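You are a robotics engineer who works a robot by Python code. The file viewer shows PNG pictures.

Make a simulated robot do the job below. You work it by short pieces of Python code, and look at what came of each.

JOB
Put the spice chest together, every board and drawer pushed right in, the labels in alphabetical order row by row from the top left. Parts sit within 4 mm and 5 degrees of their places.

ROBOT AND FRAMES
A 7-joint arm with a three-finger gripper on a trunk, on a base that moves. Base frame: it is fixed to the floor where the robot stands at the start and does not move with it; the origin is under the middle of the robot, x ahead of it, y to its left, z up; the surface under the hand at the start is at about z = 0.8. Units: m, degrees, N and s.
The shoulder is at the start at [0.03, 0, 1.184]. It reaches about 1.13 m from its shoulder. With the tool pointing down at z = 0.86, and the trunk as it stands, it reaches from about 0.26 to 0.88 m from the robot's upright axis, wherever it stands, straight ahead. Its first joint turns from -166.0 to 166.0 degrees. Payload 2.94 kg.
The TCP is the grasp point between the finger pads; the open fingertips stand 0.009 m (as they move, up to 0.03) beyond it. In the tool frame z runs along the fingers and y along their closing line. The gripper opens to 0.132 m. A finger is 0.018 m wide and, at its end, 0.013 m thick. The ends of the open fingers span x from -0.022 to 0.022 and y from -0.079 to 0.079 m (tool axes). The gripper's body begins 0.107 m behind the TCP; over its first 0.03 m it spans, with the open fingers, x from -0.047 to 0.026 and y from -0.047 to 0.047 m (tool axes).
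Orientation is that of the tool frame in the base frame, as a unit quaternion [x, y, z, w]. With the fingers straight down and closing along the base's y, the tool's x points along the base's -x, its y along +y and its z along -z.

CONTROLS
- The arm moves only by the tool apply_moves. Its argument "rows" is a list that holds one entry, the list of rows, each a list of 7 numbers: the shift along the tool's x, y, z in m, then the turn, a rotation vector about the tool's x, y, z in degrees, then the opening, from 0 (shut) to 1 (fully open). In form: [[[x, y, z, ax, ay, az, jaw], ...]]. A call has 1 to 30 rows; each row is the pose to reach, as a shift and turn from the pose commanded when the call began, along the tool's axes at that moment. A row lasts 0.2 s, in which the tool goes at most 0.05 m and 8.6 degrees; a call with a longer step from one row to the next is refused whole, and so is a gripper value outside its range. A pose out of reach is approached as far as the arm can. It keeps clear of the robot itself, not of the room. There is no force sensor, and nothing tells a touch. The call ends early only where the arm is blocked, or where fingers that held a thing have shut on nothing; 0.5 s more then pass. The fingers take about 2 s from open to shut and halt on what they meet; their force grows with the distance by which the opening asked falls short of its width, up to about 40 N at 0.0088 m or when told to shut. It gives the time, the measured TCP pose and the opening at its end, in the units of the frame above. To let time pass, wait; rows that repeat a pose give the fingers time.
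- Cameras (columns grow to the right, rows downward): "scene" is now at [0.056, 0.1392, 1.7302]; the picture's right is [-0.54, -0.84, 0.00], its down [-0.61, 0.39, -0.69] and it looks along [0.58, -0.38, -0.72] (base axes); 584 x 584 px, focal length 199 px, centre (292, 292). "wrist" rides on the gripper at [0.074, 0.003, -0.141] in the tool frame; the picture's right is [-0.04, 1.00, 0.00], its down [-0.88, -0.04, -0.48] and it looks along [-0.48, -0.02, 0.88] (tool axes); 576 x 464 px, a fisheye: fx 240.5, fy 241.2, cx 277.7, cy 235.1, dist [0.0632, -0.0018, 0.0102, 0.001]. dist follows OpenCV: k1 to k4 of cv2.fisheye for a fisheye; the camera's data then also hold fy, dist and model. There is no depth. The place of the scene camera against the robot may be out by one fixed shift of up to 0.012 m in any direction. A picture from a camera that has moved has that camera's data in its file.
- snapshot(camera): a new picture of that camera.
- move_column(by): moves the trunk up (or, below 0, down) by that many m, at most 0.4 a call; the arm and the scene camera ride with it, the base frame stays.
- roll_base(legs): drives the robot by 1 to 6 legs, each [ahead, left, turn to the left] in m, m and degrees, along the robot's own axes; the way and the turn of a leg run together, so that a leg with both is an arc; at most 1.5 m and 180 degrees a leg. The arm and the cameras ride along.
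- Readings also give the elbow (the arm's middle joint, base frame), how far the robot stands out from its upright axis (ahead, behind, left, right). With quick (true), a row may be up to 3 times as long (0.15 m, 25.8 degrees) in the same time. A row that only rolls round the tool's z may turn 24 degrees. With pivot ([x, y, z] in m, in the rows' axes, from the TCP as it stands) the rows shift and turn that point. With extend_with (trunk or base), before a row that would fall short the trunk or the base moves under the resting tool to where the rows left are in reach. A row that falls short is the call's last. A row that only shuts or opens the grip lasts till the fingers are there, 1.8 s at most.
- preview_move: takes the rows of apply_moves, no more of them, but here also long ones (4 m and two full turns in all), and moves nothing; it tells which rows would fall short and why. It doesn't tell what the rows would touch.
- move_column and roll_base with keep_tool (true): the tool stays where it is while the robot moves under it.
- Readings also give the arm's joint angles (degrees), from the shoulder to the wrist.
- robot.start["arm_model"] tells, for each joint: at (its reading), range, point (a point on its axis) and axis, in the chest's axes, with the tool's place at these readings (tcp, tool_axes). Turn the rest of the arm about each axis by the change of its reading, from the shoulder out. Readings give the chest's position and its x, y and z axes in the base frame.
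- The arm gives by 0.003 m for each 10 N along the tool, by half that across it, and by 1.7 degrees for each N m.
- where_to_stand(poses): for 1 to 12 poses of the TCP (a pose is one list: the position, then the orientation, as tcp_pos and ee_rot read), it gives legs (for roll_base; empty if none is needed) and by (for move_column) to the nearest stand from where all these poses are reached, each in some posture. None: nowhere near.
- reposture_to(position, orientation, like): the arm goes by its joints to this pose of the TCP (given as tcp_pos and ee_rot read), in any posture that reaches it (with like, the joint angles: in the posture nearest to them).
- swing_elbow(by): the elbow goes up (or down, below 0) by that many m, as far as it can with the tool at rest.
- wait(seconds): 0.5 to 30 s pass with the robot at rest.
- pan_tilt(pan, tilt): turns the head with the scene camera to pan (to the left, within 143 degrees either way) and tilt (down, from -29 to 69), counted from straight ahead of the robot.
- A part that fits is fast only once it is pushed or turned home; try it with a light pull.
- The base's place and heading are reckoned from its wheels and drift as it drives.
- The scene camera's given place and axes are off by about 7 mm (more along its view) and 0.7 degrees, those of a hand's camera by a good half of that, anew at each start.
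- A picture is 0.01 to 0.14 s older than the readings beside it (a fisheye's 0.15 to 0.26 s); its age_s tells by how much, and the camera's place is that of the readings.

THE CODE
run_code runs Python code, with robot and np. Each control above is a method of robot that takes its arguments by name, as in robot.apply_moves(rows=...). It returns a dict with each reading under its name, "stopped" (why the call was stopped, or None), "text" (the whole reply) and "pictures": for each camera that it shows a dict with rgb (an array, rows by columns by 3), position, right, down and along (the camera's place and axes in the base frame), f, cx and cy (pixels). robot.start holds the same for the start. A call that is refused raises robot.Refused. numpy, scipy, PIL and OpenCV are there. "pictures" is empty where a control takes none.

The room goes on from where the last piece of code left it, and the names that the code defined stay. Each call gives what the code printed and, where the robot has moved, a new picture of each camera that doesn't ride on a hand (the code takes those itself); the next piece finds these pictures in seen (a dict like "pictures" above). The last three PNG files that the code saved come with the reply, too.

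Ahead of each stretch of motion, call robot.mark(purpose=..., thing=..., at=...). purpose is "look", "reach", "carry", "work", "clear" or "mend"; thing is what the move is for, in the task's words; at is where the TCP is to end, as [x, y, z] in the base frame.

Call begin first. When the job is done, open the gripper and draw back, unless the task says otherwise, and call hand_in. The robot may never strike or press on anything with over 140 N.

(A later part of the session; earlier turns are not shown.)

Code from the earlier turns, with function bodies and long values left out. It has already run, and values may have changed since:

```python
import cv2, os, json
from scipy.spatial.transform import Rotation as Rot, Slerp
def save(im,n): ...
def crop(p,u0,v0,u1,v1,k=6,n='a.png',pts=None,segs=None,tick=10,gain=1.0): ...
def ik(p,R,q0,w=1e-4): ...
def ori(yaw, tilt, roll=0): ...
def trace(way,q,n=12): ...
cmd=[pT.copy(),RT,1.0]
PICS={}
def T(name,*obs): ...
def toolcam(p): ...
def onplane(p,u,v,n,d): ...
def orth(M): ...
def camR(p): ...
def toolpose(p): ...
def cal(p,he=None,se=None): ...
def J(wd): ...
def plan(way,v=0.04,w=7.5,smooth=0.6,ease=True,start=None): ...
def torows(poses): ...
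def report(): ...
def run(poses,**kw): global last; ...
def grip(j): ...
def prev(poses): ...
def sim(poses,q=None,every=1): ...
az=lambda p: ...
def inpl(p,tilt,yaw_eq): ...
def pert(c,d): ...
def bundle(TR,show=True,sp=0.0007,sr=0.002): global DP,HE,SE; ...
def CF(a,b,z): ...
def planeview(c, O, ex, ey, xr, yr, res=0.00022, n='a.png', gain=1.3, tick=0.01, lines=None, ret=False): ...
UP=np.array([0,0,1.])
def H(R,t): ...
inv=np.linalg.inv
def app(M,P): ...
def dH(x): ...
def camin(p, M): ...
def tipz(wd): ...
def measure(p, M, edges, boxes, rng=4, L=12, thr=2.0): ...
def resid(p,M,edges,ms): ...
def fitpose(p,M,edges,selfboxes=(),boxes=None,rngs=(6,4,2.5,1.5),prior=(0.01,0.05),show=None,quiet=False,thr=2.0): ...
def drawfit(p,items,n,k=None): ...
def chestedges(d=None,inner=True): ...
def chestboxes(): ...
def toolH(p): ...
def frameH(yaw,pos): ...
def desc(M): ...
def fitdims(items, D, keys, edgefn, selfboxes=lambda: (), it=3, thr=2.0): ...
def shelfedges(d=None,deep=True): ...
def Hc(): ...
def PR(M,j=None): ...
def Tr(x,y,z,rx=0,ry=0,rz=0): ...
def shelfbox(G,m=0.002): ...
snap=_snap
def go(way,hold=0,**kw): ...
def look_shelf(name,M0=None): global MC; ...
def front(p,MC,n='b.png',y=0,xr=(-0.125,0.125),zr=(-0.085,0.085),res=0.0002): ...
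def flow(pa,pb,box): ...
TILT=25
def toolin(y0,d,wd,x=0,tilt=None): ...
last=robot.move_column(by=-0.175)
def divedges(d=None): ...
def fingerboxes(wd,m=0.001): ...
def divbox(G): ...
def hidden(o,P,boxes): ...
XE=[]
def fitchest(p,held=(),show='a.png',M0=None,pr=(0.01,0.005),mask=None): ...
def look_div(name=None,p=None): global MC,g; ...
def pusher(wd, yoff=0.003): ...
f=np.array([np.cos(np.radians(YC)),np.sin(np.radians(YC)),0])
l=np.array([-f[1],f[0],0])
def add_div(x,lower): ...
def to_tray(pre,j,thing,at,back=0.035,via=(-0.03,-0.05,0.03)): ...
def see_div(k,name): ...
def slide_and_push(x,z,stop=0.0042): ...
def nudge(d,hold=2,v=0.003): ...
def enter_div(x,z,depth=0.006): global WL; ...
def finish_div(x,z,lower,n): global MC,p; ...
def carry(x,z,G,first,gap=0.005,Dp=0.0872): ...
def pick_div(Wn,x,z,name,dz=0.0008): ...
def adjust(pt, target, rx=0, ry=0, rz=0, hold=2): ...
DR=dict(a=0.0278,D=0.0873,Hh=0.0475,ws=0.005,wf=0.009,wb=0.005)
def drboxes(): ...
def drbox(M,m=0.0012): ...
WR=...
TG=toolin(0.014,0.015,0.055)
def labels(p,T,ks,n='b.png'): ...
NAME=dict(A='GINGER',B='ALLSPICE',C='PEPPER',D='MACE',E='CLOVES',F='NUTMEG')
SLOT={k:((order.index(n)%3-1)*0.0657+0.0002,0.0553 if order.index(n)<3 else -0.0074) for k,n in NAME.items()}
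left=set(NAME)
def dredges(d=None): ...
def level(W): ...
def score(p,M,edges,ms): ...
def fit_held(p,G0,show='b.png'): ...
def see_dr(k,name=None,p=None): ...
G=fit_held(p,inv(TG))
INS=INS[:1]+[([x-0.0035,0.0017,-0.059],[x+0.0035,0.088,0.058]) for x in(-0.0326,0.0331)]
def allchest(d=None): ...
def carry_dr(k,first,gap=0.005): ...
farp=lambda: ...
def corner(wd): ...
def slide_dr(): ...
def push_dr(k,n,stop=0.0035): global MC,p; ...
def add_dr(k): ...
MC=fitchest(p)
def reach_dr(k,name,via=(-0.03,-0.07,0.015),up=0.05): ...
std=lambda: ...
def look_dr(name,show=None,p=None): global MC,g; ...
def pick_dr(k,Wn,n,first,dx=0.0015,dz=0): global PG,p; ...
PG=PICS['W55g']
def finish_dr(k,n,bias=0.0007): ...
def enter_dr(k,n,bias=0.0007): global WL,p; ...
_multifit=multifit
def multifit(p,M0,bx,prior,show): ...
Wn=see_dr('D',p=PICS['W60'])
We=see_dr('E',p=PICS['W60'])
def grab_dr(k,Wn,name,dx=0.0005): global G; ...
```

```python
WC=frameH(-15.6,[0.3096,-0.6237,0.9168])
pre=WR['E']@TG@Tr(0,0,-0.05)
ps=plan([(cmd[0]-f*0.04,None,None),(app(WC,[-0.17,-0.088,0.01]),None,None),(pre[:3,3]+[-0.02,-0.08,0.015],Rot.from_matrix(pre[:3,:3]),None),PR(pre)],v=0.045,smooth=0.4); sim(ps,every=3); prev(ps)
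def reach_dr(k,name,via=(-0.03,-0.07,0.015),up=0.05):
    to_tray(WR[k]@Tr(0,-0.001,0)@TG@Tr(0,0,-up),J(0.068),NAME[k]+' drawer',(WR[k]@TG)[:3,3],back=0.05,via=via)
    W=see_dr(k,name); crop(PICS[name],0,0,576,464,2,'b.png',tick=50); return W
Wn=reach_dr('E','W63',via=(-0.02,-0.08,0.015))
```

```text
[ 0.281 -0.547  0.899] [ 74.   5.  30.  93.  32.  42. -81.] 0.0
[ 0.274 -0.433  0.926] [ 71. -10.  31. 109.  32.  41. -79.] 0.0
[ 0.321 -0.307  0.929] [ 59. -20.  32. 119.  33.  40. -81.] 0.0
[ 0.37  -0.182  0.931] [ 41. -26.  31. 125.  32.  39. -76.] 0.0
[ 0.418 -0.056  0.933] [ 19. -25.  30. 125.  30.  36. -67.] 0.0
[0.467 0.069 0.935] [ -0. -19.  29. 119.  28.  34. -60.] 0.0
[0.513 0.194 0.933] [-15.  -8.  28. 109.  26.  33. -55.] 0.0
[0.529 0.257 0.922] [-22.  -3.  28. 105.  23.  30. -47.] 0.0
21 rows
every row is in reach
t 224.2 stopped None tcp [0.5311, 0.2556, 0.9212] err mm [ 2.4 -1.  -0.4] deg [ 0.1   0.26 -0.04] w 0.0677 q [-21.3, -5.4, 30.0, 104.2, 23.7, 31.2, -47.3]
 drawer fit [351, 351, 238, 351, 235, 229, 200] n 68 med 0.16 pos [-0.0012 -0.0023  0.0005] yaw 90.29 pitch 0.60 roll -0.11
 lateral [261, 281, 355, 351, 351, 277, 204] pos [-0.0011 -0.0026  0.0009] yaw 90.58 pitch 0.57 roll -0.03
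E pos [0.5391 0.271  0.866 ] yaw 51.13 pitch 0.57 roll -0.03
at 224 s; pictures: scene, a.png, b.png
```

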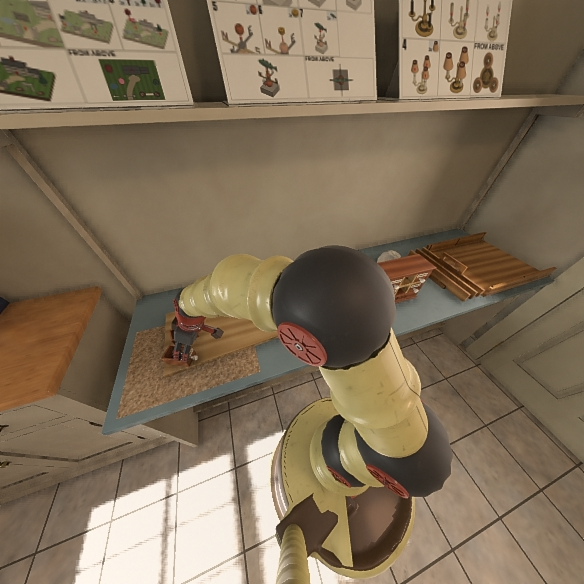

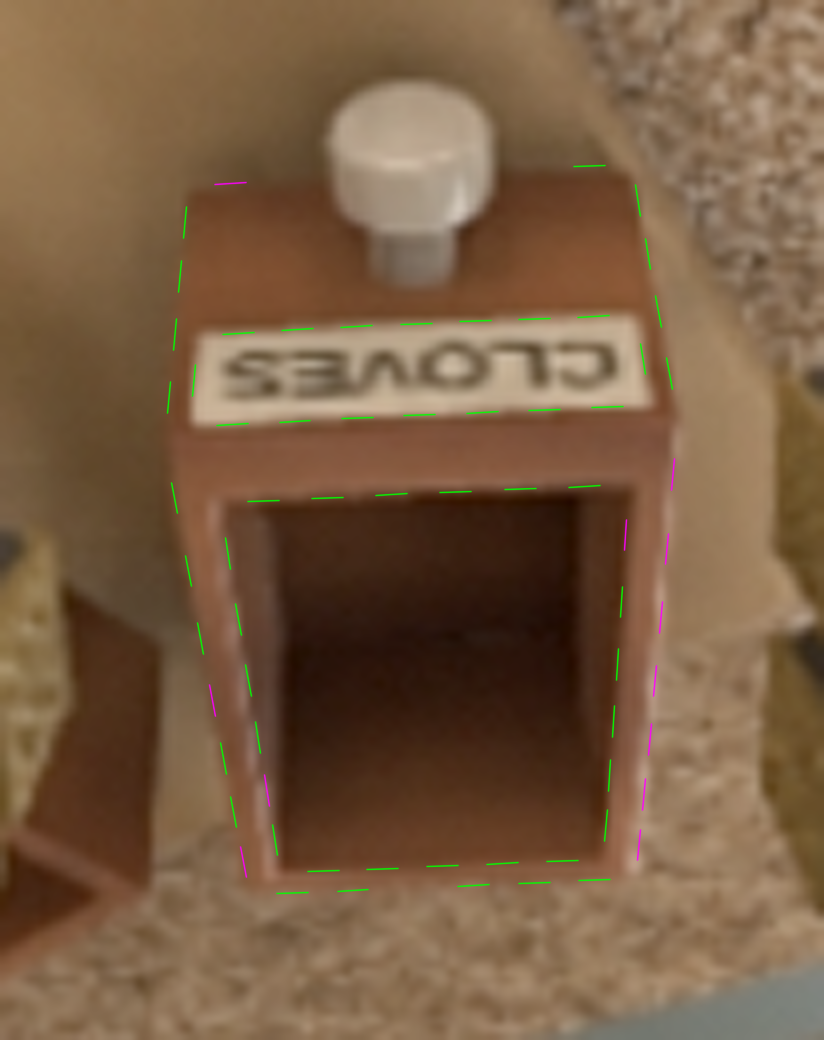

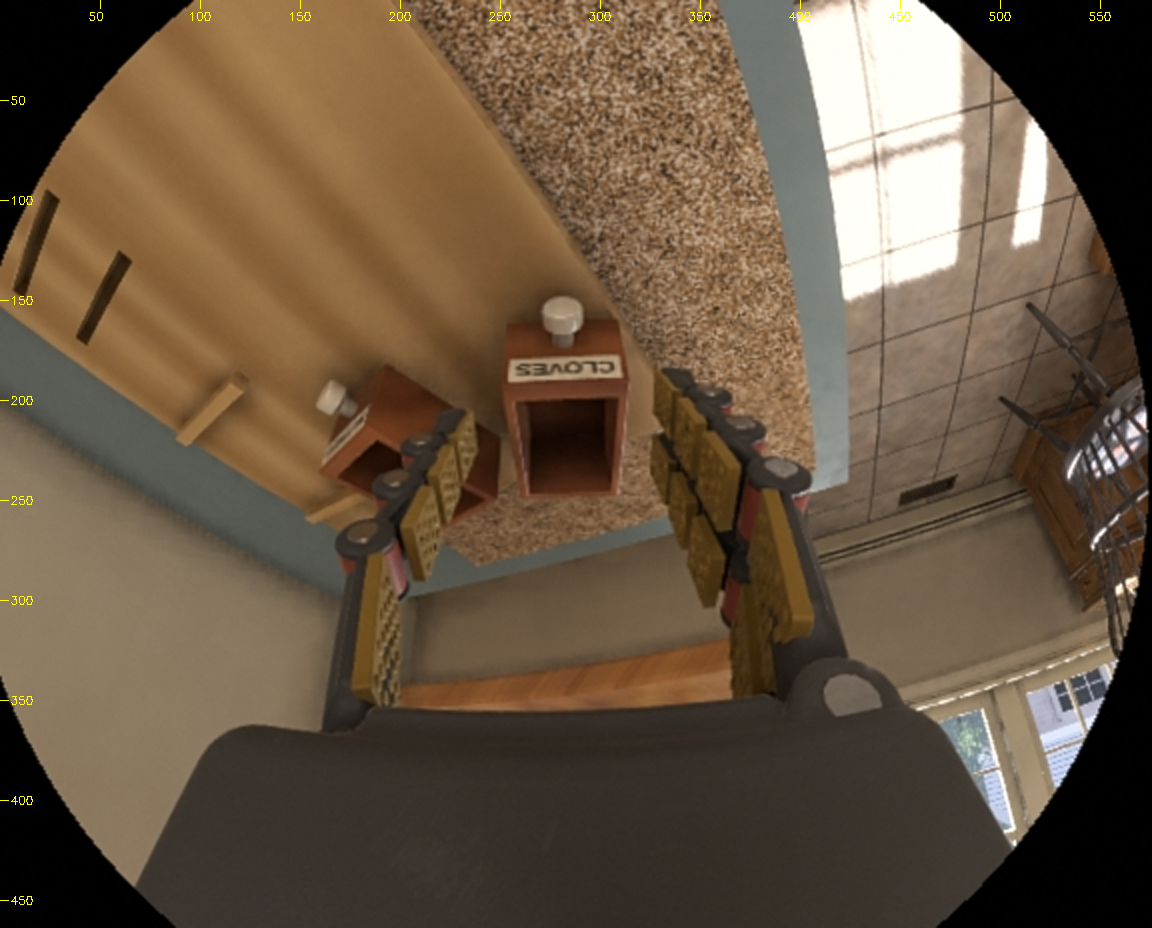

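```python
pick_dr('E',Wn@Tr(0,0.0012,0,rz=-0.3),'W64',lambda:[(cmd[0]+UP*0.03+[-0.006,-0.002,0],None,None),(cmd[0]+[-0.035,-0.045,0.07],None,None)],dx=0,dz=-0.0005)
```

```text
t 225.4 stopped None tcp [0.5425, 0.272, 0.8744] err mm [ 2.5 -0.2 -2.2] deg [-0.46  0.1   0.15] w 0.0677 q [-22.7, -1.5, 33.1, 102.4, 26.4, 26.0, -50.0]
t 226.5 stopped None tcp [0.5408, 0.2707, 0.8748] err mm [ 0.8 -1.5 -1.8] deg [-0.56  0.05  0.13] w 0.0563 q [-22.7, -1.4, 33.0, 102.3, 26.2, 26.1, -49.9]
 drawer fit [223, 171, 395, 141, 395, 222, 395] n 78 med 0.2 pos [0.0002 0.0006 0.0027] yaw 90.16 pitch 0.98 roll 0.01
 lateral [235, 304, 304, 395, 291, 293, 208] pos [0.0002 0.0006 0.0027] yaw 90.16 pitch 0.98 roll 0.01
t 229.9 stopped stopped in row 14: the arm was blocked (arm near the robot's body); the commanded pose is now the measured one tcp [0.3457, -0.139, 0.9689] err mm [126.7 459.4 -11.6] deg [ 0.3  -0.43 28.18] w 0.0563 q [39.2, -34.7, 28.7, 128.0, 28.1, 45.6, -69.3]
time: 229.9
tcp_pos: [0.3457, -0.139, 0.9689]
ee_rot: [-0.105, 0.97, 0.026, 0.216]
width: 0.0563
joint angles: [39.2, -34.7, 28.7, 128.0, 28.1, 45.6, -69.3]
elbow: [-0.0553, 0.0672, 1.3943]
joints allow a turn about the tool's z of: [240.0, -100.0]
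trunk travel left (down, up): [-0.049, 0.491]
robot x, y, heading: [0.002, 0.0001, 0.1]
stands out: [0.374, 0.27, 0.273, 0.27]
chest position: [0.0013, 0.0003, 0.9845]
chest axes: [[1.0, -0.0002, -0.001], [0.0002, 1.0, -0.0011], [0.001, 0.0011, 1.0]]
head pan, tilt: [-32.8, 46.1]
stopped in row 14: the arm was blocked (arm near the robot's body); the commanded pose is now the measured one
Traceback (most recent call last):
  File "code92", line 2, in <module>
    pick_dr('E',Wn@Tr(0,0.0012,0,rz=-0.3),'W64',lambda:[(cmd[0]+UP*0.03+[-0.006,-0.002,0],None,None),(cmd[0]+[-0.035,-0.045,0.07],None,None)],dx=0,dz=-0.0005)
    ~~~~~~~^^^^^^^^^^^^^^^^^^^^^^^^^^^^^^^^^^^^^^^^^^^^^^^^^^^^^^^^^^^^^^^^^^^^^^^^^^^^^^^^^^^^^^^^^^^^^^^^^^^^^^^^^^^^^^^^^^^^^^^^^^^^^^^^^^^^^^^^^^^^^^^^^^^
  File "code82", line 11, in pick_dr
    carry_dr(k,first()); p=look_dr(n)
    ~~~~~~~~^^^^^^^^^^^
  File "code75", line 13, in carry_dr
    b=plan([W(x,-gap,z)],v=0.0095,start=a[-1],ease=False); run(a+b+[b[-1]]*2)
                                                           ~~~^^^^^^^^^^^^^^^
  File "code13", line 34, in run
    if last['stopped']: print(last['text']); raise RuntimeError('stopped')
                                             ^^^^^^^^^^^^^^^^^^^^^^^^^^^^^
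RuntimeError: stopped
at 230 s; pictures: scene, b.png, c.png
```

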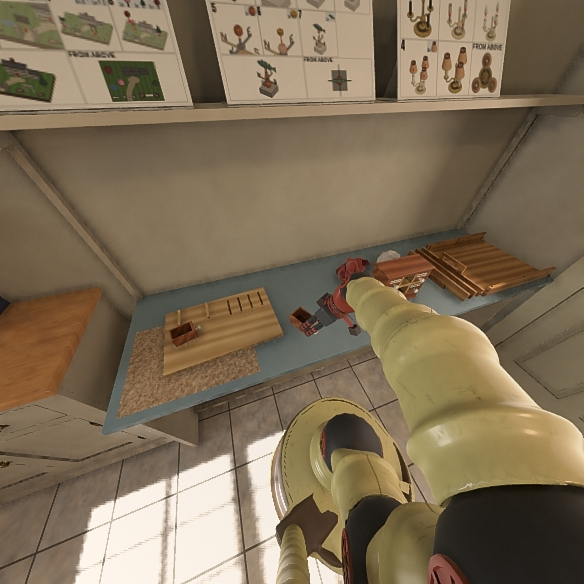

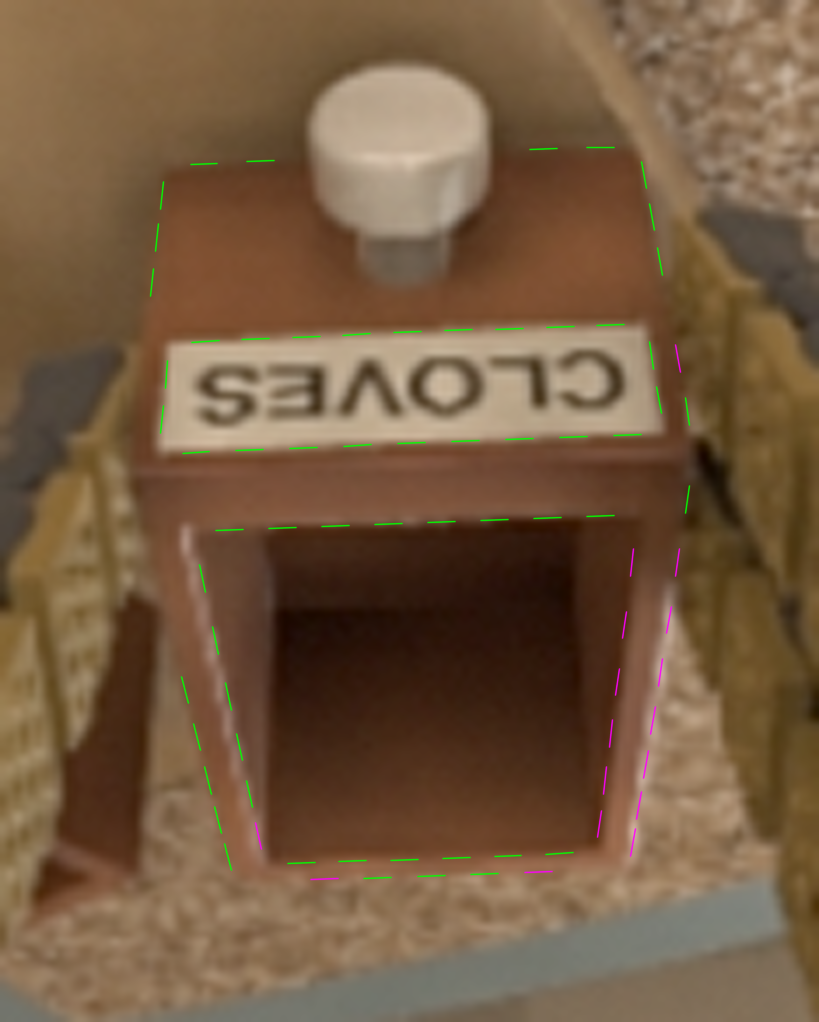

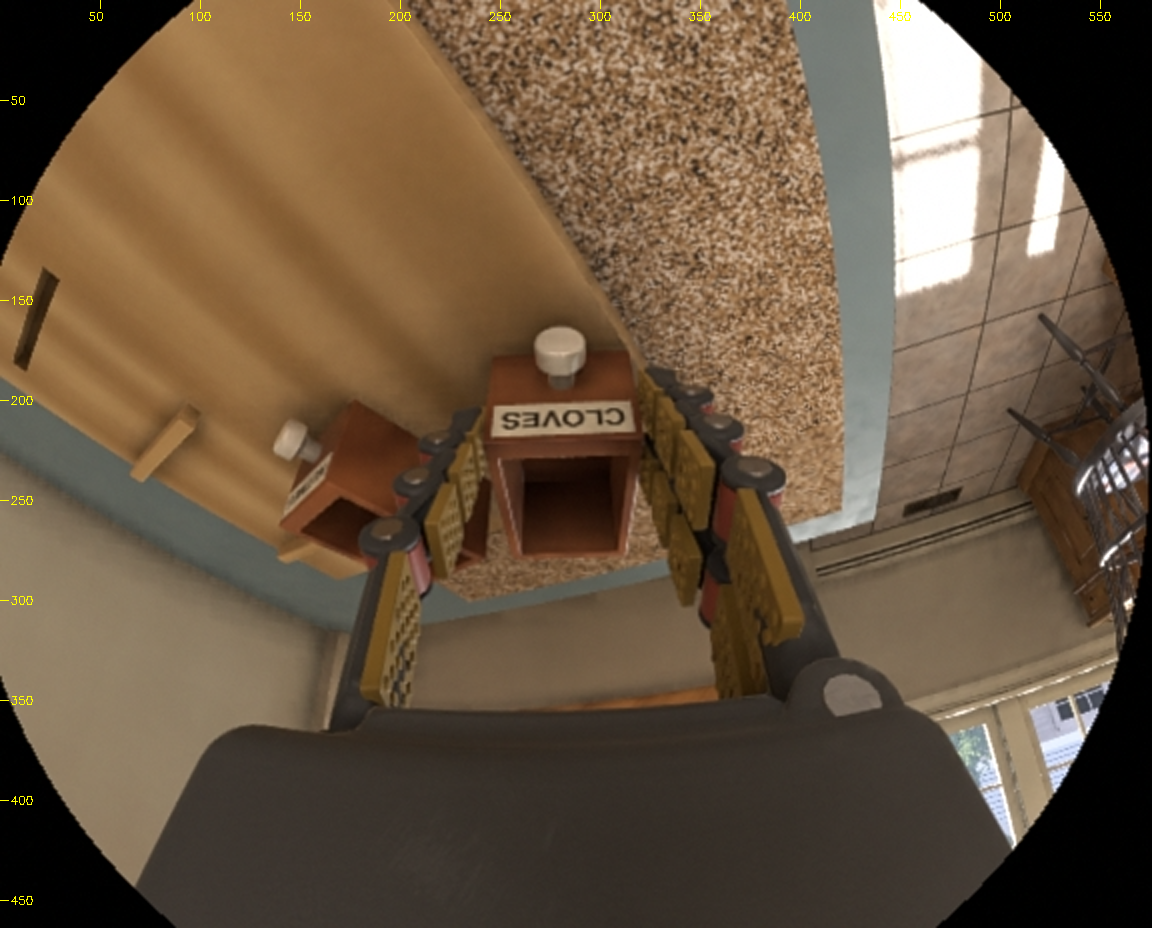

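```python
cmd[0]=np.array(last['tcp_pos']); cmd[1]=Rot.from_quat(last['ee_rot']); cmd[2]=J(0.04)
p=snap('W65'); print(flow(PG,p,(250,188,314,216))); crop(p,0,0,576,464,2,'a.png',tick=50)
def carry_plan(k,first,gap=0.006):
    x,z=SLOT[k]; Gf=inv(G@Tr(0,DR['D'],0)); W=lambda x,y,z:PR(WC@Tr(x,y,z,rx=0.7)@Gf)
    a=plan(first+[W(-0.17,-0.046,z+0.004),W(x-0.012,-0.044,z+0.001),W(x,-0.034,z+0.0005)],v=0.045,smooth=0.35)
    b=plan([W(x,-gap,z)],v=0.0095,start=a[-1],ease=False); return a+b+[b[-1]]*2,W(x,0.048,z)[0].tolist()
ps,at=carry_plan('E',[([0.405,-0.205,0.975],ori(6,TILT),None),([0.335,-0.33,0.982],ori(-7,TILT),None)],gap=0.008)
sim(ps,every=2); prev(ps)
```

```text
[-0.0298 -0.0184]
[ 0.36  -0.155  0.97 ] [ 39. -32.  29. 125.  28.  44. -67.] 0.0
[ 0.396 -0.219  0.976] [ 42. -23.  29. 117.  27.  42. -64.] 0.0
[ 0.356 -0.293  0.98 ] [ 53. -21.  29. 115.  27.  44. -68.] 0.0
[ 0.303 -0.358  0.983] [ 64. -19.  29. 112.  28.  46. -72.] 0.0
[ 0.239 -0.414  0.984] [ 75. -16.  29. 109.  29.  49. -77.] 0.0
[ 0.209 -0.49   0.983] [ 81.  -7.  28. 100.  29.  52. -81.] 0.0
[ 0.19  -0.571  0.982] [ 84.   4.  26.  89.  28.  56. -83.] 0.0
[ 0.2   -0.593  0.981] [ 83.   7.  25.  85.  28.  56. -82.] 0.0
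[ 0.217 -0.598  0.981] [ 82.   8.  25.  84.  27.  56. -80.] 0.0
[ 0.217 -0.598  0.981] [ 82.   8.  25.  84.  27.  56. -80.] 0.0
19 rows
every row is in reach
at 230 s; pictures: scene, a.png
```

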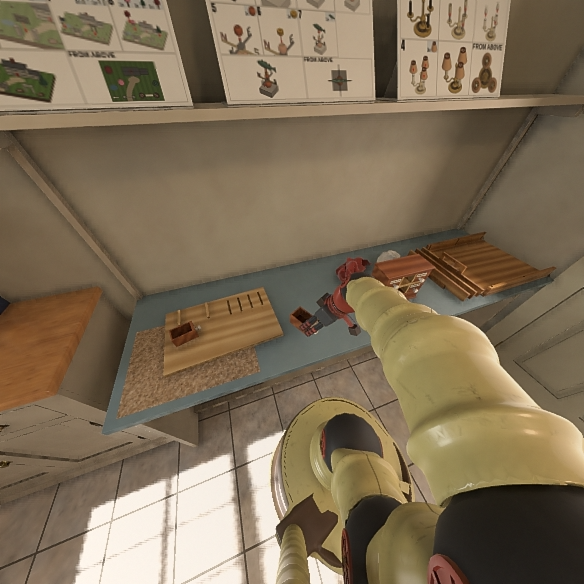

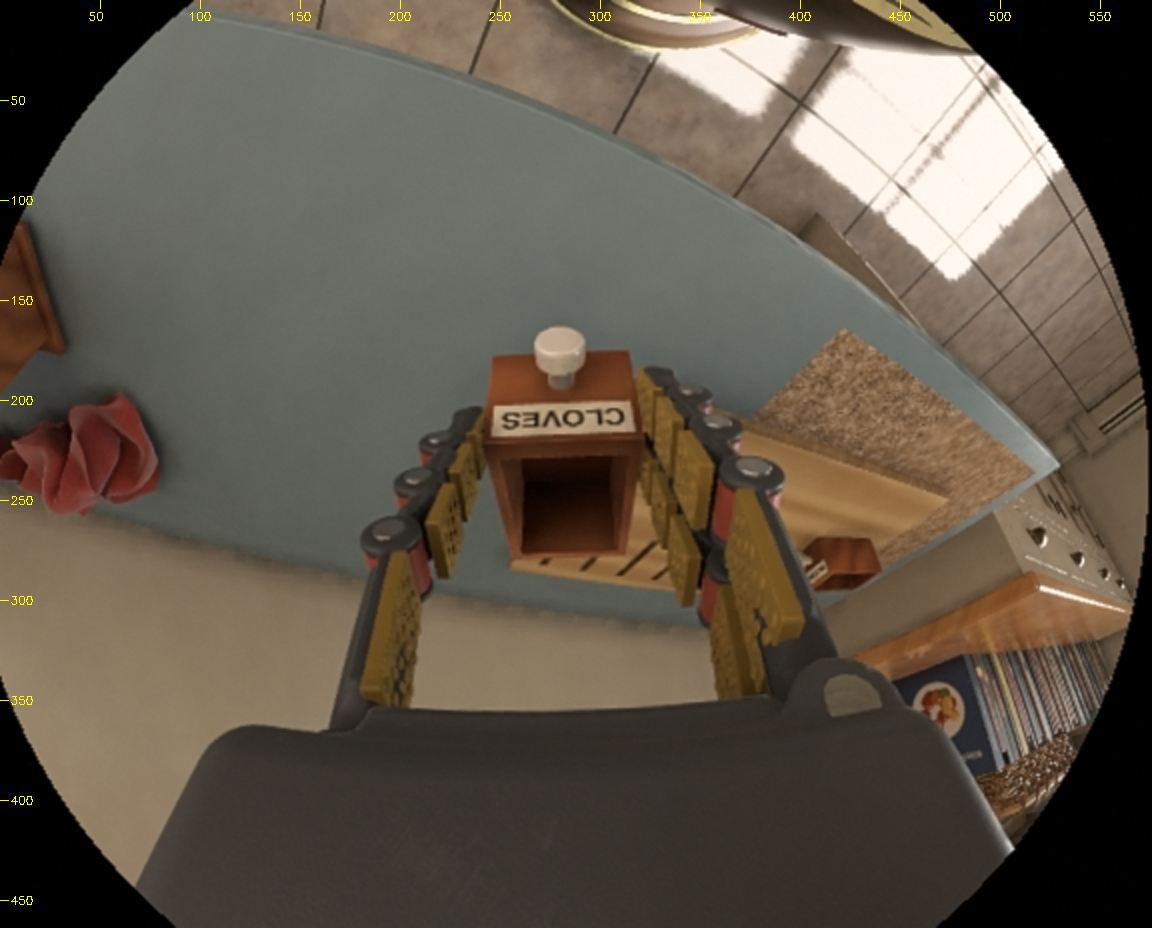

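```python
robot.mark(purpose='carry',thing='CLOVES drawer',at=at)
run(ps); p=look_dr('W66')
```

```text
t 235.0 stopped None tcp [0.2166, -0.5976, 0.9781] err mm [-0.5  0.3 -2.4] deg [ 0.08 -0.14 -0.22] w 0.0563 q [82.3, 6.8, 25.9, 84.0, 27.8, 56.0, -80.7]
 slip px [-0.0041  0.0051]
 fit n 28 med px 0.11 moved mm [0.4 0.  2.8] deg [-0.03 -0.17 -0.  ] sd [0.14 0.31 0.21] [0.12 0.15 0.11]
chest/cmd pos [ 0.3095 -0.6241  0.9196] yaw -15.61 pitch -0.03 roll -0.17
far top pos [-0.0001 -0.0081  0.0521] yaw 90.00 pitch 0.73 roll 0.17
at 235 s; pictures: scene, a.png, b.png
```

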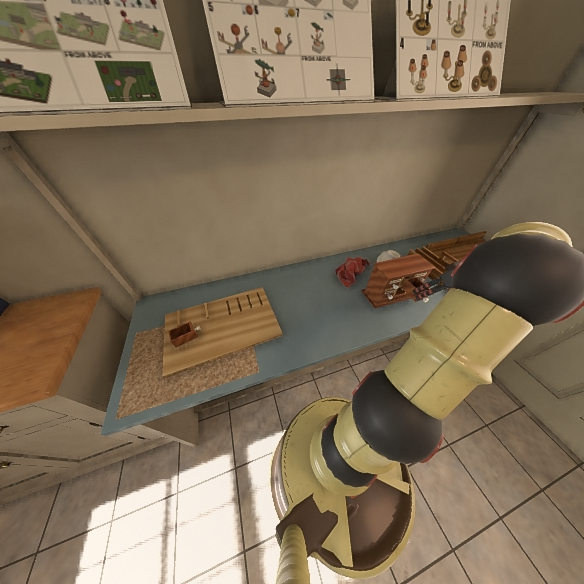

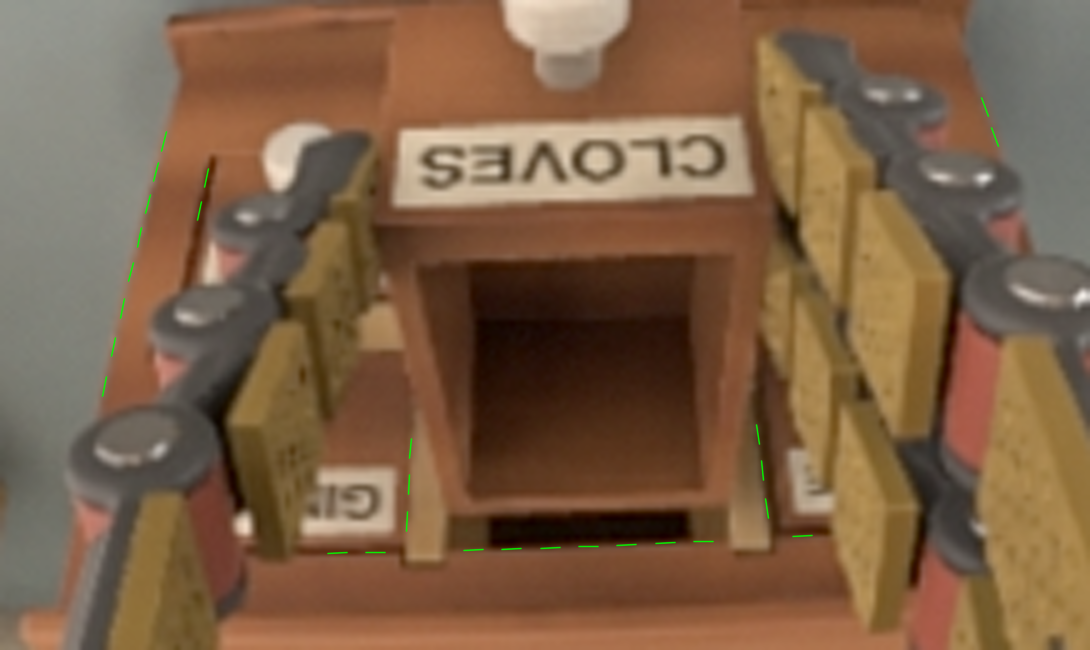

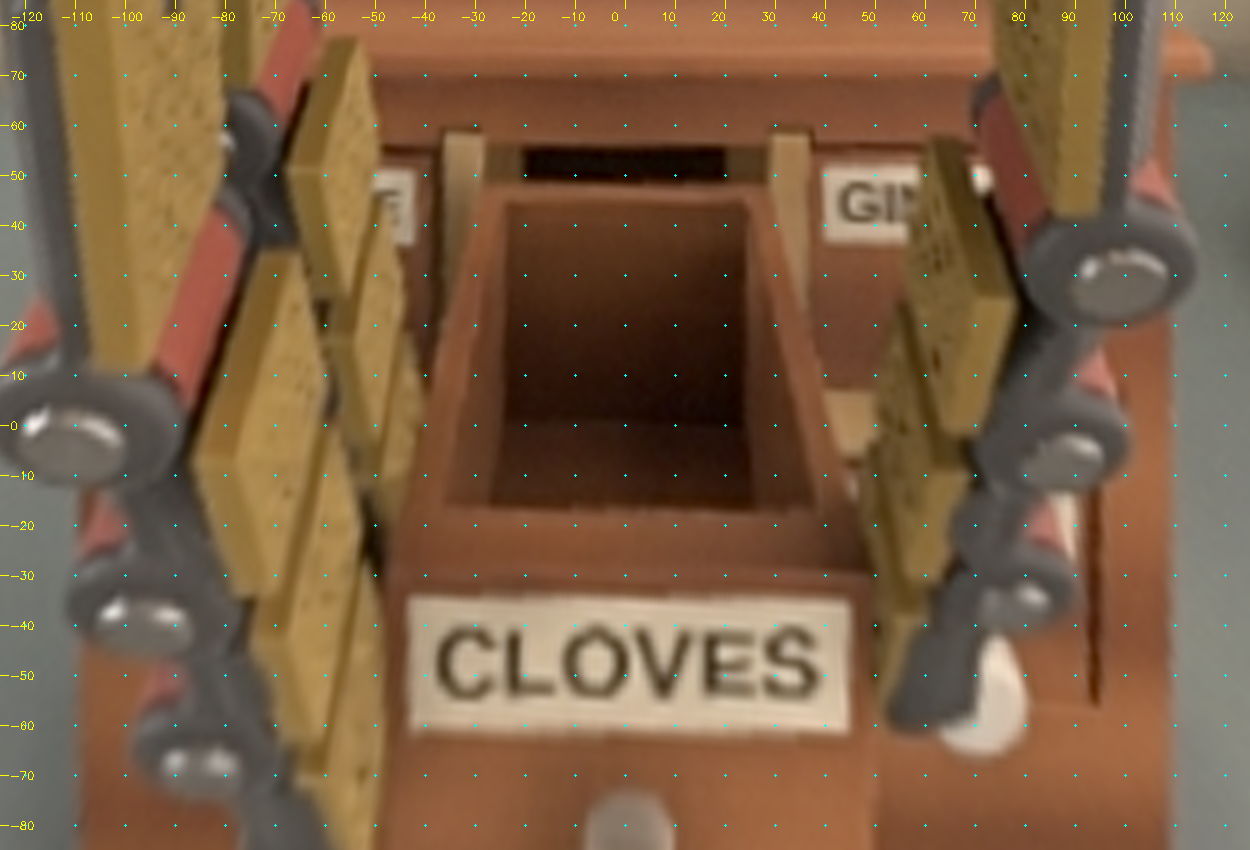

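```python
WC=frameH(-15.6,(Hc()@MC)[:3,3])
nudge(np.array([0.0007,-0.003,0.0549])-farp()); p=look_dr('W67')
a=farp()
if abs(a[0]-0.0003)<0.0015 and abs(a[2]-0.0549)<0.0015: finish_dr('E','W68',bias=0.0003)
```

```text
t 236.1 stopped None tcp [0.2217, -0.6018, 0.9808] err mm [-0.  -1.8 -2.5] deg [ 0.1  -0.03 -0.23] w 0.0563 q [81.8, 7.3, 25.6, 83.4, 27.6, 56.3, -80.0]
 slip px [-0.011   0.0031]
 fit n 22 med px 0.09 moved mm [ 0.5  0.2 -4.4] deg [-0.03 -0.08 -0.  ] sd [0.14 0.27 0.38] [0.12 0.11 0.11]
chest/cmd pos [ 0.3095 -0.6247  0.9152] yaw -15.60 pitch -0.03 roll -0.08
far top pos [ 0.0001 -0.0032  0.0593] yaw 90.00 pitch 0.73 roll 0.08
at 236 s; pictures: scene, a.png, b.png
```

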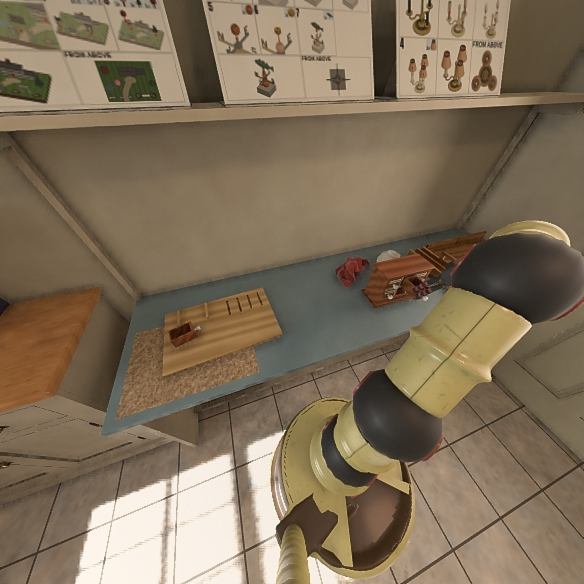

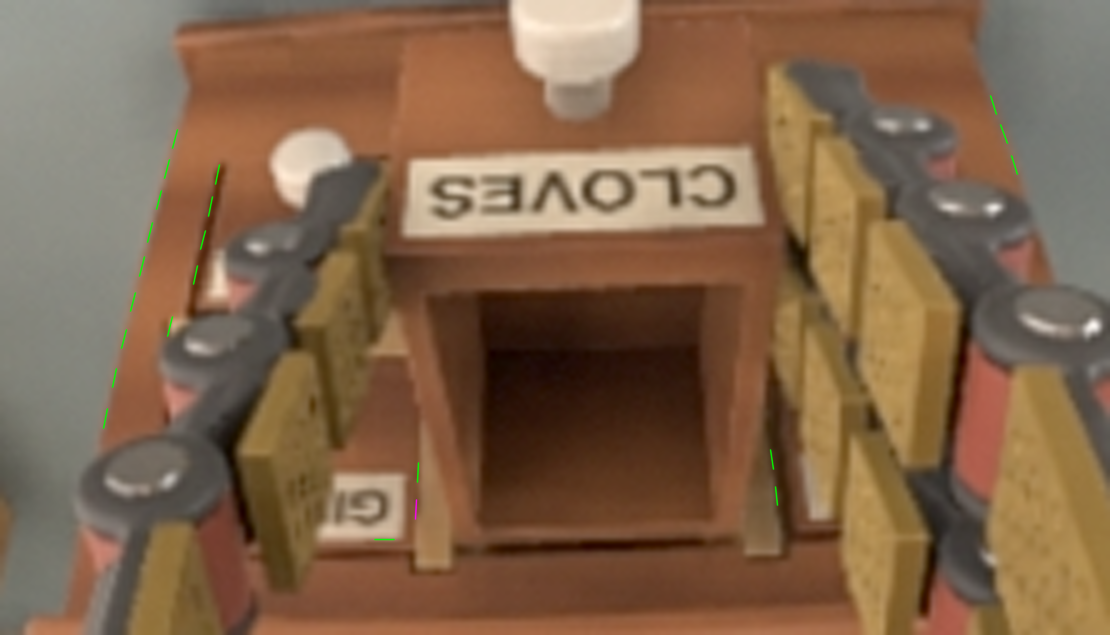

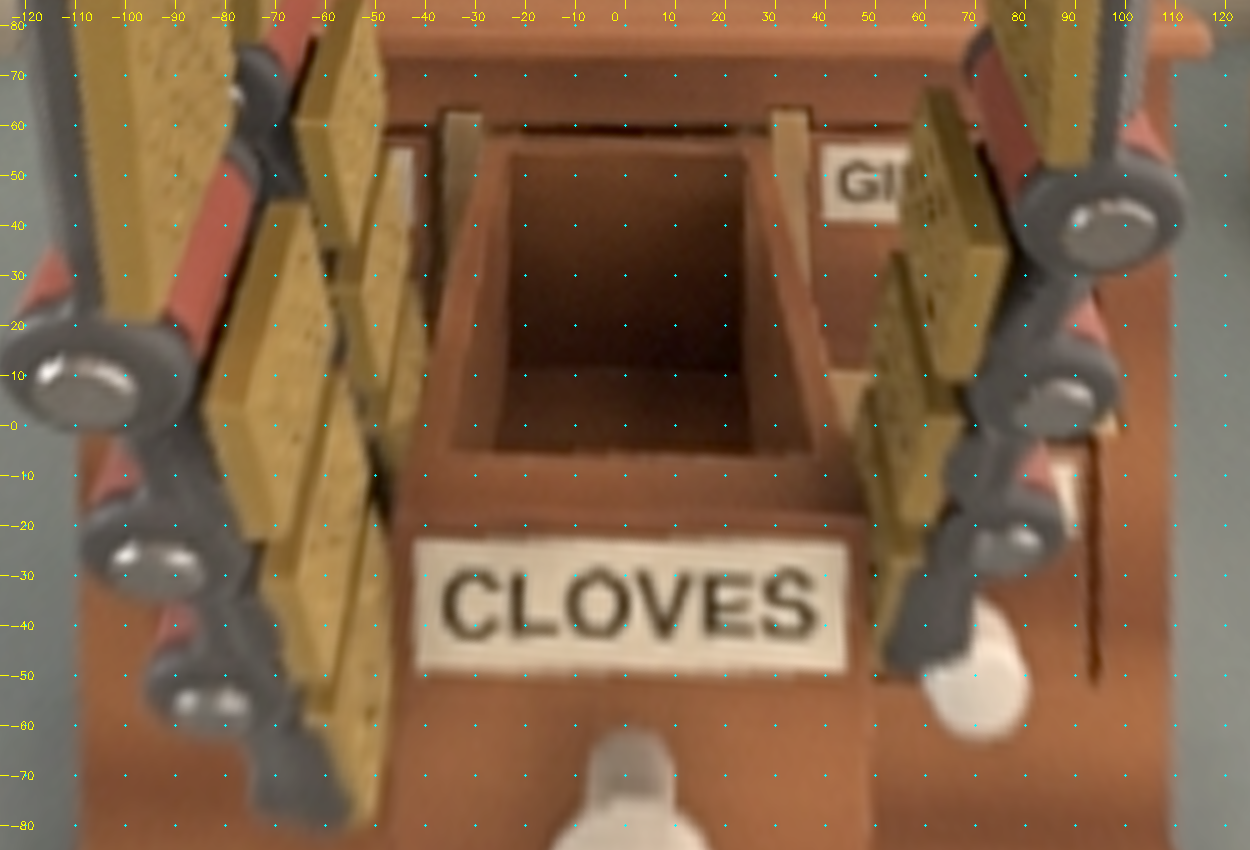

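```python
def add_label(k):
    x,z=SLOT[k]
    for zz in((0.0363,0.0517) if z>0 else (-0.0266,-0.0112)): XE.append((np.array([x-0.022,0,zz]),np.array([x+0.022,0,zz])))
for k in 'ABCD': add_label(k)
for x in(-0.0326,0.0331): XE.append((np.array([x-0.004,0,0.0583]),np.array([x+0.004,0,0.0583])))
_add_dr=add_dr
def add_dr(k): _add_dr(k); add_label(k)
def fitchest(p,held=(),show='a.png',M0=None,pr=(0.01,0.002),mask=None):
    M0=(inv(Hc())@WC if M0 is None else M0)@Tr(0,0,0,rx=0.5); E=allchest(); res=[]
    for dz,rg in((0,(7,5,3.5,2.5,1.5)),(0,(2.5,2,1.5)),(-0.002,(2.5,2,1.5)),(0.002,(2.5,2,1.5))):
        M,ms=fitpose(p,M0@Tr(0,0,dz),E,chestboxes()+INS,boxes=fingerboxes(p['width'],-0.0005)+list(held),rngs=rg,prior=pr,quiet=True); res.append((score(p,M,E,ms),M,ms))
    sc,M,ms=max(res,key=lambda r:r[0]); print('chest/cmd',[int(r[0]) for r in res],len(ms),desc(Hc()@M))
    if show: drawfit(p,[(M,E,ms)],show)
    return M
p=look_dr('W67',p=PICS['W67'])
```

```text
slip px [-0.011   0.0031]
chest/cmd [95, 134, 95, 134] 29 pos [ 0.3094 -0.6246  0.9197] yaw -15.59 pitch 0.42 roll -0.10
far top pos [ 0.0002 -0.0026  0.0549] yaw 89.99 pitch 0.28 roll 0.10
at 236 s; pictures: a.png, b.png
```

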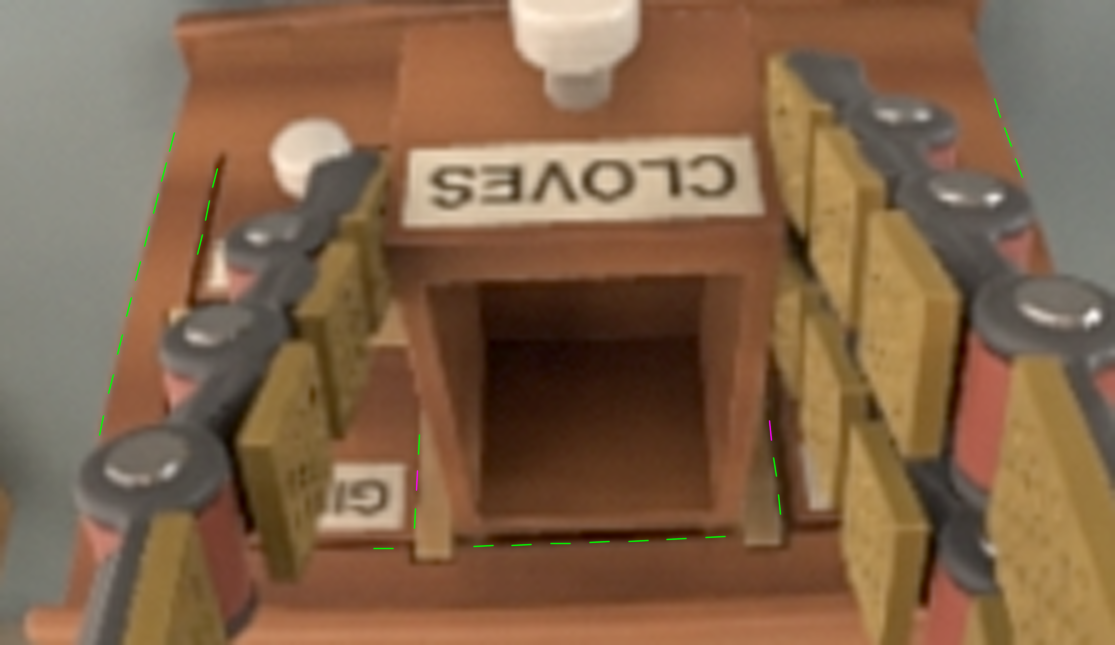

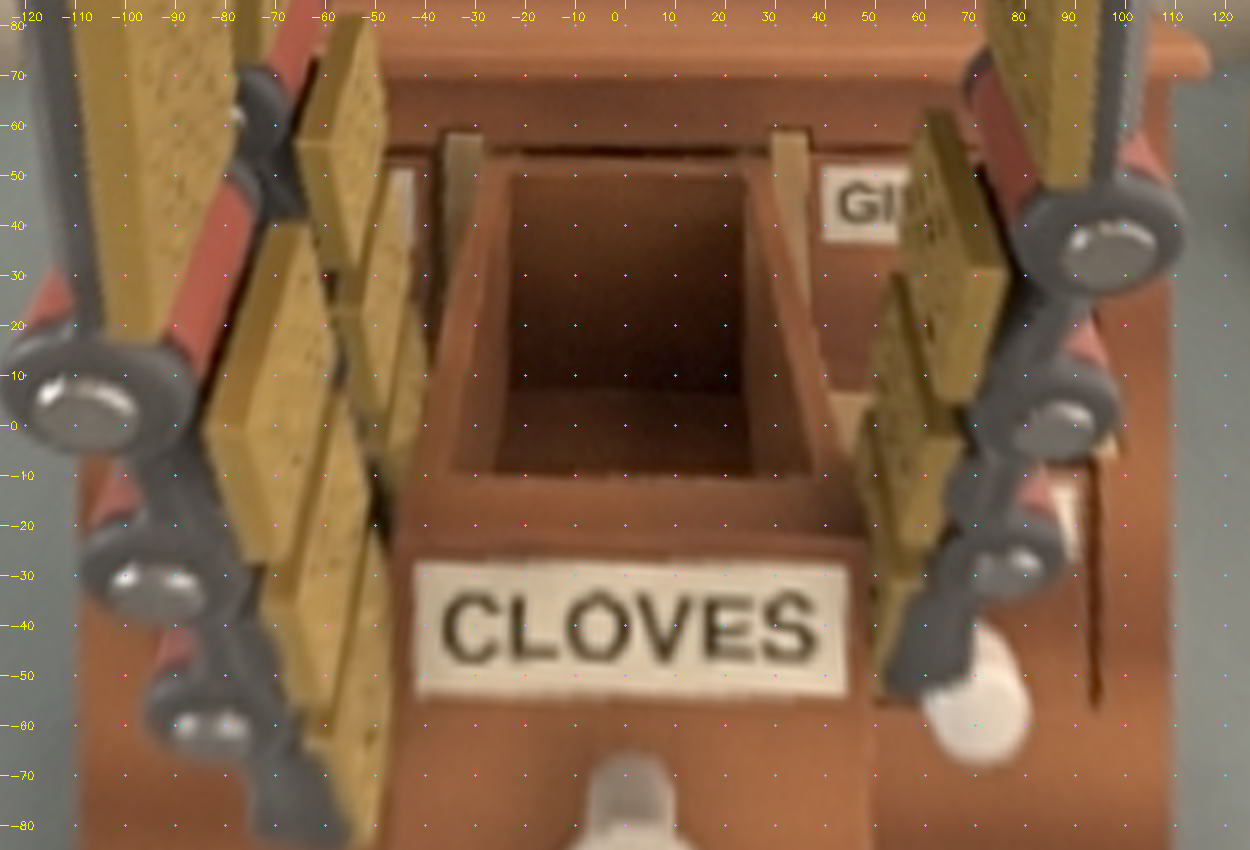

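```python
finish_dr('E','W68',bias=0.0003)
print(cmd[0],last['tcp_pos'])
```

```text
t 237.4 stopped None tcp [0.2287, -0.6035, 0.981] err mm [-0.8 -1.  -2.1] deg [ 0.1  -0.03 -0.23] w 0.0563 q [81.1, 7.7, 25.5, 82.9, 27.5, 56.1, -79.2]
 slip px [-0.0054 -0.0037]
chest/cmd [142, 142, 110, 142] 33 pos [ 0.3095 -0.6237  0.9204] yaw -15.56 pitch 0.39 roll -0.08
far top pos [0.0014 0.0057 0.0538] yaw 89.96 pitch 0.31 roll 0.08
slide 0.04678056274845246 to depth 0.052481278608769145
t 238.8 stopped None tcp [0.2726, -0.6161, 0.9808] err mm [-1.9 -1.  -2.3] deg [-0.07 -0.23 -0.13] w 0.0563 q [77.2, 10.7, 24.6, 79.8, 26.8, 55.3, -74.8]
t 239.8 stopped None tcp [0.2736, -0.6157, 0.9794] err mm [-0.9 -0.6 -3.7] deg [-0.07 -0.23 -0.13] w 0.0665 q [77.1, 10.7, 24.6, 79.8, 26.7, 55.2, -74.8]
t 241.5 stopped None tcp [0.2285, -0.6026, 0.9638] err mm [-1.8 -0.9 -1.4] deg [ 0.2   0.02 -0.09] w 0.0303 q [81.2, 7.8, 26.7, 83.7, 28.4, 54.3, -80.7]
t 243.4 stopped None tcp [0.2789, -0.6173, 0.9632] err mm [-3.6 -1.  -2. ] deg [0.16 0.16 0.15] w 0.0303 q [76.5, 11.7, 25.4, 79.5, 27.0, 53.9, -75.2]
chest/cmd [583, 583, 403, 583] 113 pos [ 0.3121 -0.6239  0.9189] yaw -15.64 pitch 0.54 roll -0.09
pusher pos [0.0007 0.0019 0.0293] yaw 89.99 pitch -0.54 roll 0.09
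[ 0.2825 -0.6163  0.9652] [0.2789, -0.6173, 0.9632]
at 243 s; pictures: scene, a.png, b.png
```

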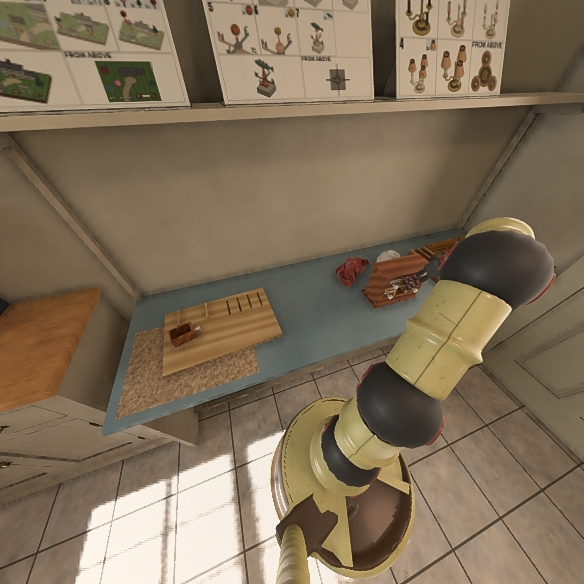

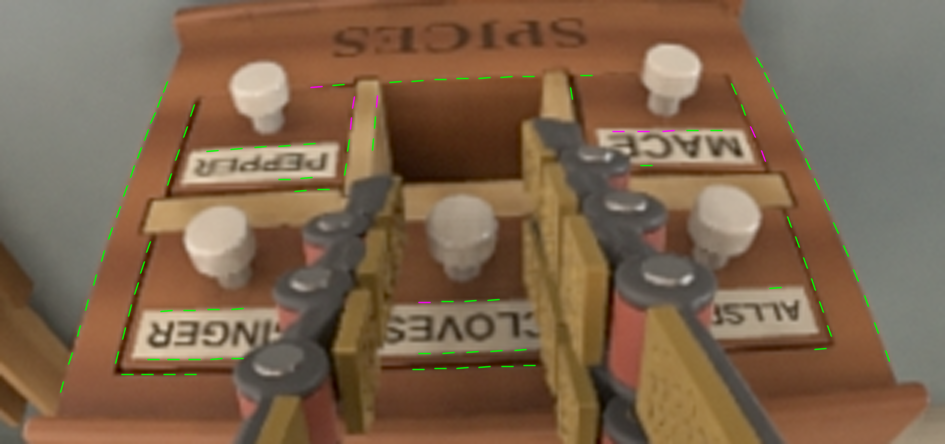

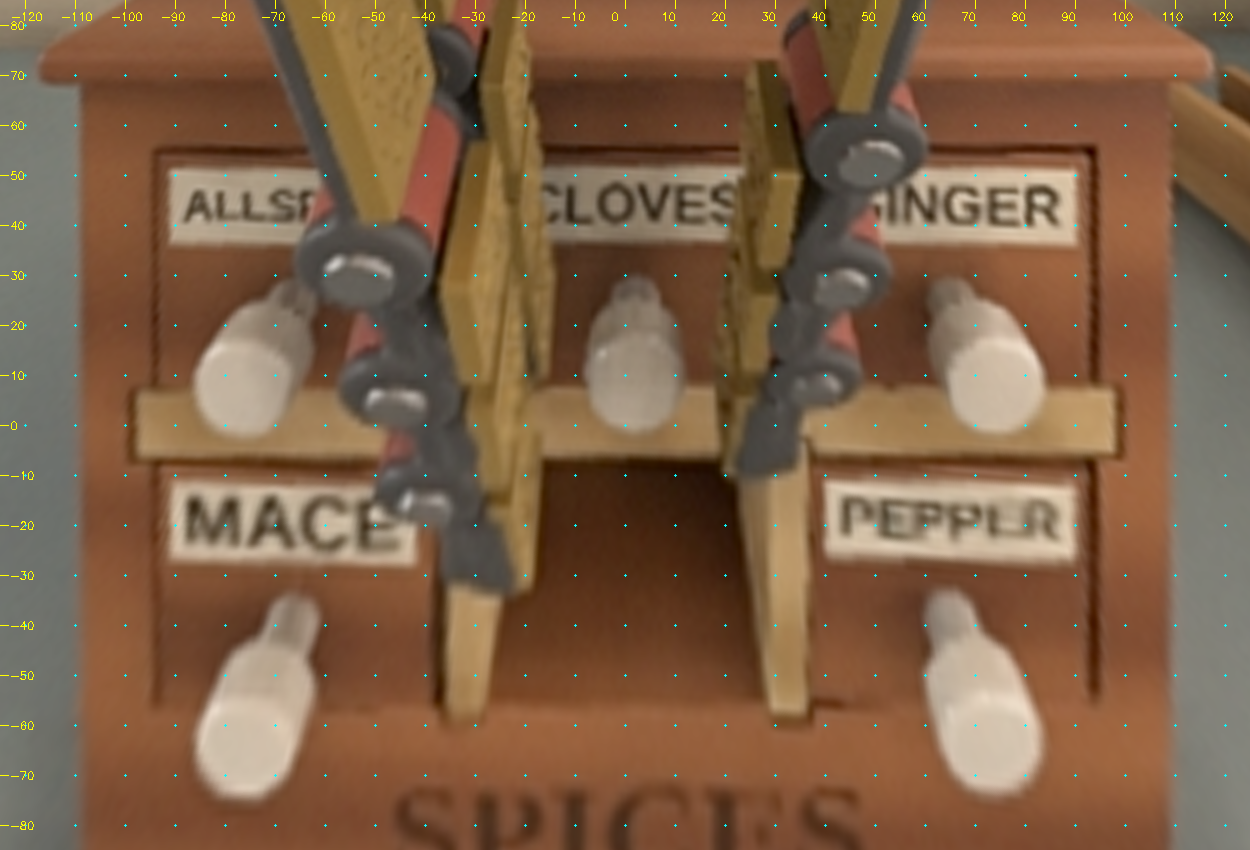

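```python
print(desc(WR['F']), desc(WR['F']@TG), (WR['F']@TG@Tr(0,0,-0.05))[:3,3])
print(app(WC,[-0.17,-0.08,0.05]))
```

```text
pos [0.6588 0.225  0.867 ] yaw 90.10 pitch 0.00 roll 0.00 pos [0.6588 0.2268 0.8781] yaw -179.90 pitch 0.00 roll 155.00 [0.6588 0.2057 0.9235]
[ 0.2782 -0.4389  0.9696]
at 243 s; pictures: none, as the robot has not moved
```

```python
k='F'
pre=WR[k]@Tr(0,-0.001,0.003)@TG@Tr(0,0,-0.05); j=J(0.068)
wayF=[(cmd[0]-f*0.04+l*0.003,None,None),([0.275,-0.45,0.975],None,j),([0.345,-0.33,0.975],ori(-7,TILT),j),([0.47,-0.2,0.965],ori(15,TILT),j),([0.59,0.04,0.95],ori(62,TILT),j),(pre[:3,3]+np.array([-0.015,-0.06,0.012]),Rot.from_matrix(pre[:3,:3]),j),PR(pre,j)]
psF=plan(wayF,v=0.045,smooth=0.4)
sim(psF,every=2); prev(psF)
```

```text
[ 0.264 -0.608  0.965] [ 77.  10.  26.  82.  27.  53. -76.] 0.0
[ 0.258 -0.537  0.969] [ 76.  -1.  29.  92.  28.  50. -77.] 0.0
[ 0.276 -0.454  0.974] [ 71. -11.  30. 103.  28.  47. -74.] 0.0
[ 0.317 -0.379  0.975] [ 63. -17.  30. 109.  28.  45. -70.] 0.0
[ 0.366 -0.309  0.973] [ 53. -20.  30. 113.  28.  43. -67.] 0.0
[ 0.425 -0.247  0.969] [ 42. -18.  31. 111.  28.  42. -67.] 0.0
[ 0.478 -0.183  0.964] [ 32. -15.  31. 109.  28.  43. -69.] 0.0
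[ 0.515 -0.109  0.959] [ 23. -12.  31. 106.  29.  45. -75.] 0.0
[ 0.552 -0.036  0.955] [ 14.  -7.  31. 101.  30.  47. -80.] 0.0
[0.588 0.036 0.95 ] [  7.  -1.  30.  94.  30.  51. -86.] 0.0
[0.616 0.091 0.944] [  1.   7.  29.  86.  29.  57. -93.] 0.0
[0.643 0.147 0.938] [ -4.  15.  27.  78.  28.  62. -99.] 0.0
[0.659 0.205 0.926] [ -9.  19.  26.  74.  28.  61. -95.] 0.0
25 rows
every row is in reach
at 243 s; pictures: scene
```

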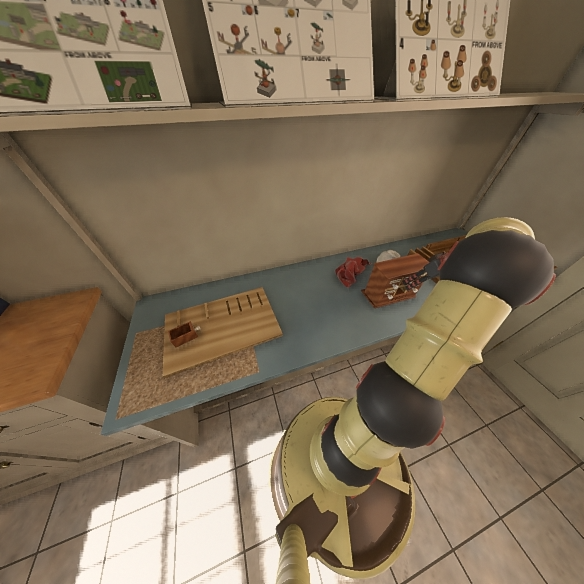

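```python
PU=H(ori(90,TILT).inv(),[-0.022,0,tipz(0.03)])
loc=inv(WC)@Hc(); print(loc[:3,3])
wayF=[(cmd[0]-f*0.045,None,None),(app(WC,[-0.17,loc[1,3]-0.06,0.055]),None,j),([0.345,-0.33,0.975],ori(-7,TILT),j),([0.47,-0.2,0.965],ori(15,TILT),j),([0.59,0.04,0.95],ori(62,TILT),j),(pre[:3,3]+np.array([-0.015,-0.06,0.012]),Rot.from_matrix(pre[:3,:3]),j),PR(pre,j)]
psF=plan(wayF,v=0.045,smooth=0.35)
for q in psF[:7]:
    print(np.round((inv(WC)@H(q[1],q[0])@PU)[:3,3],4),round(q[2],2), np.round(np.hypot(*q[0][:2]),3))
print(DR, min(np.hypot(*q[0][:2]) for q in psF))
```

```text
[-0.0003 -0.0281  0.0456]
[-0.0006 -0.0165  0.0287] 0.23 0.665
[-0.0194 -0.0417  0.0298] 0.26 0.634
[-0.0618 -0.0464  0.0321] 0.33 0.598
[-0.1051 -0.0502  0.0345] 0.41 0.563
[-0.1485 -0.0538  0.0369] 0.48 0.53
[-0.1915 -0.0484  0.0381] 0.51 0.506
[-0.2343 -0.0343  0.0383] 0.52 0.491
{'a': np.float64(0.027603100368372872), 'D': 0.0873, 'Hh': np.float64(0.04736672847854475), 'ws': np.float64(0.004901672797363437), 'wf': np.float64(0.00944452524419148), 'wb': np.float64(0.005174024043406435), 'la': np.float64(0.024878548232450816), 'l0': np.float64(0.002089896933486947), 'l1': np.float64(0.017496945488145454)} 0.47807847485008886
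at 243 s; pictures: none, as the robot has not moved
```

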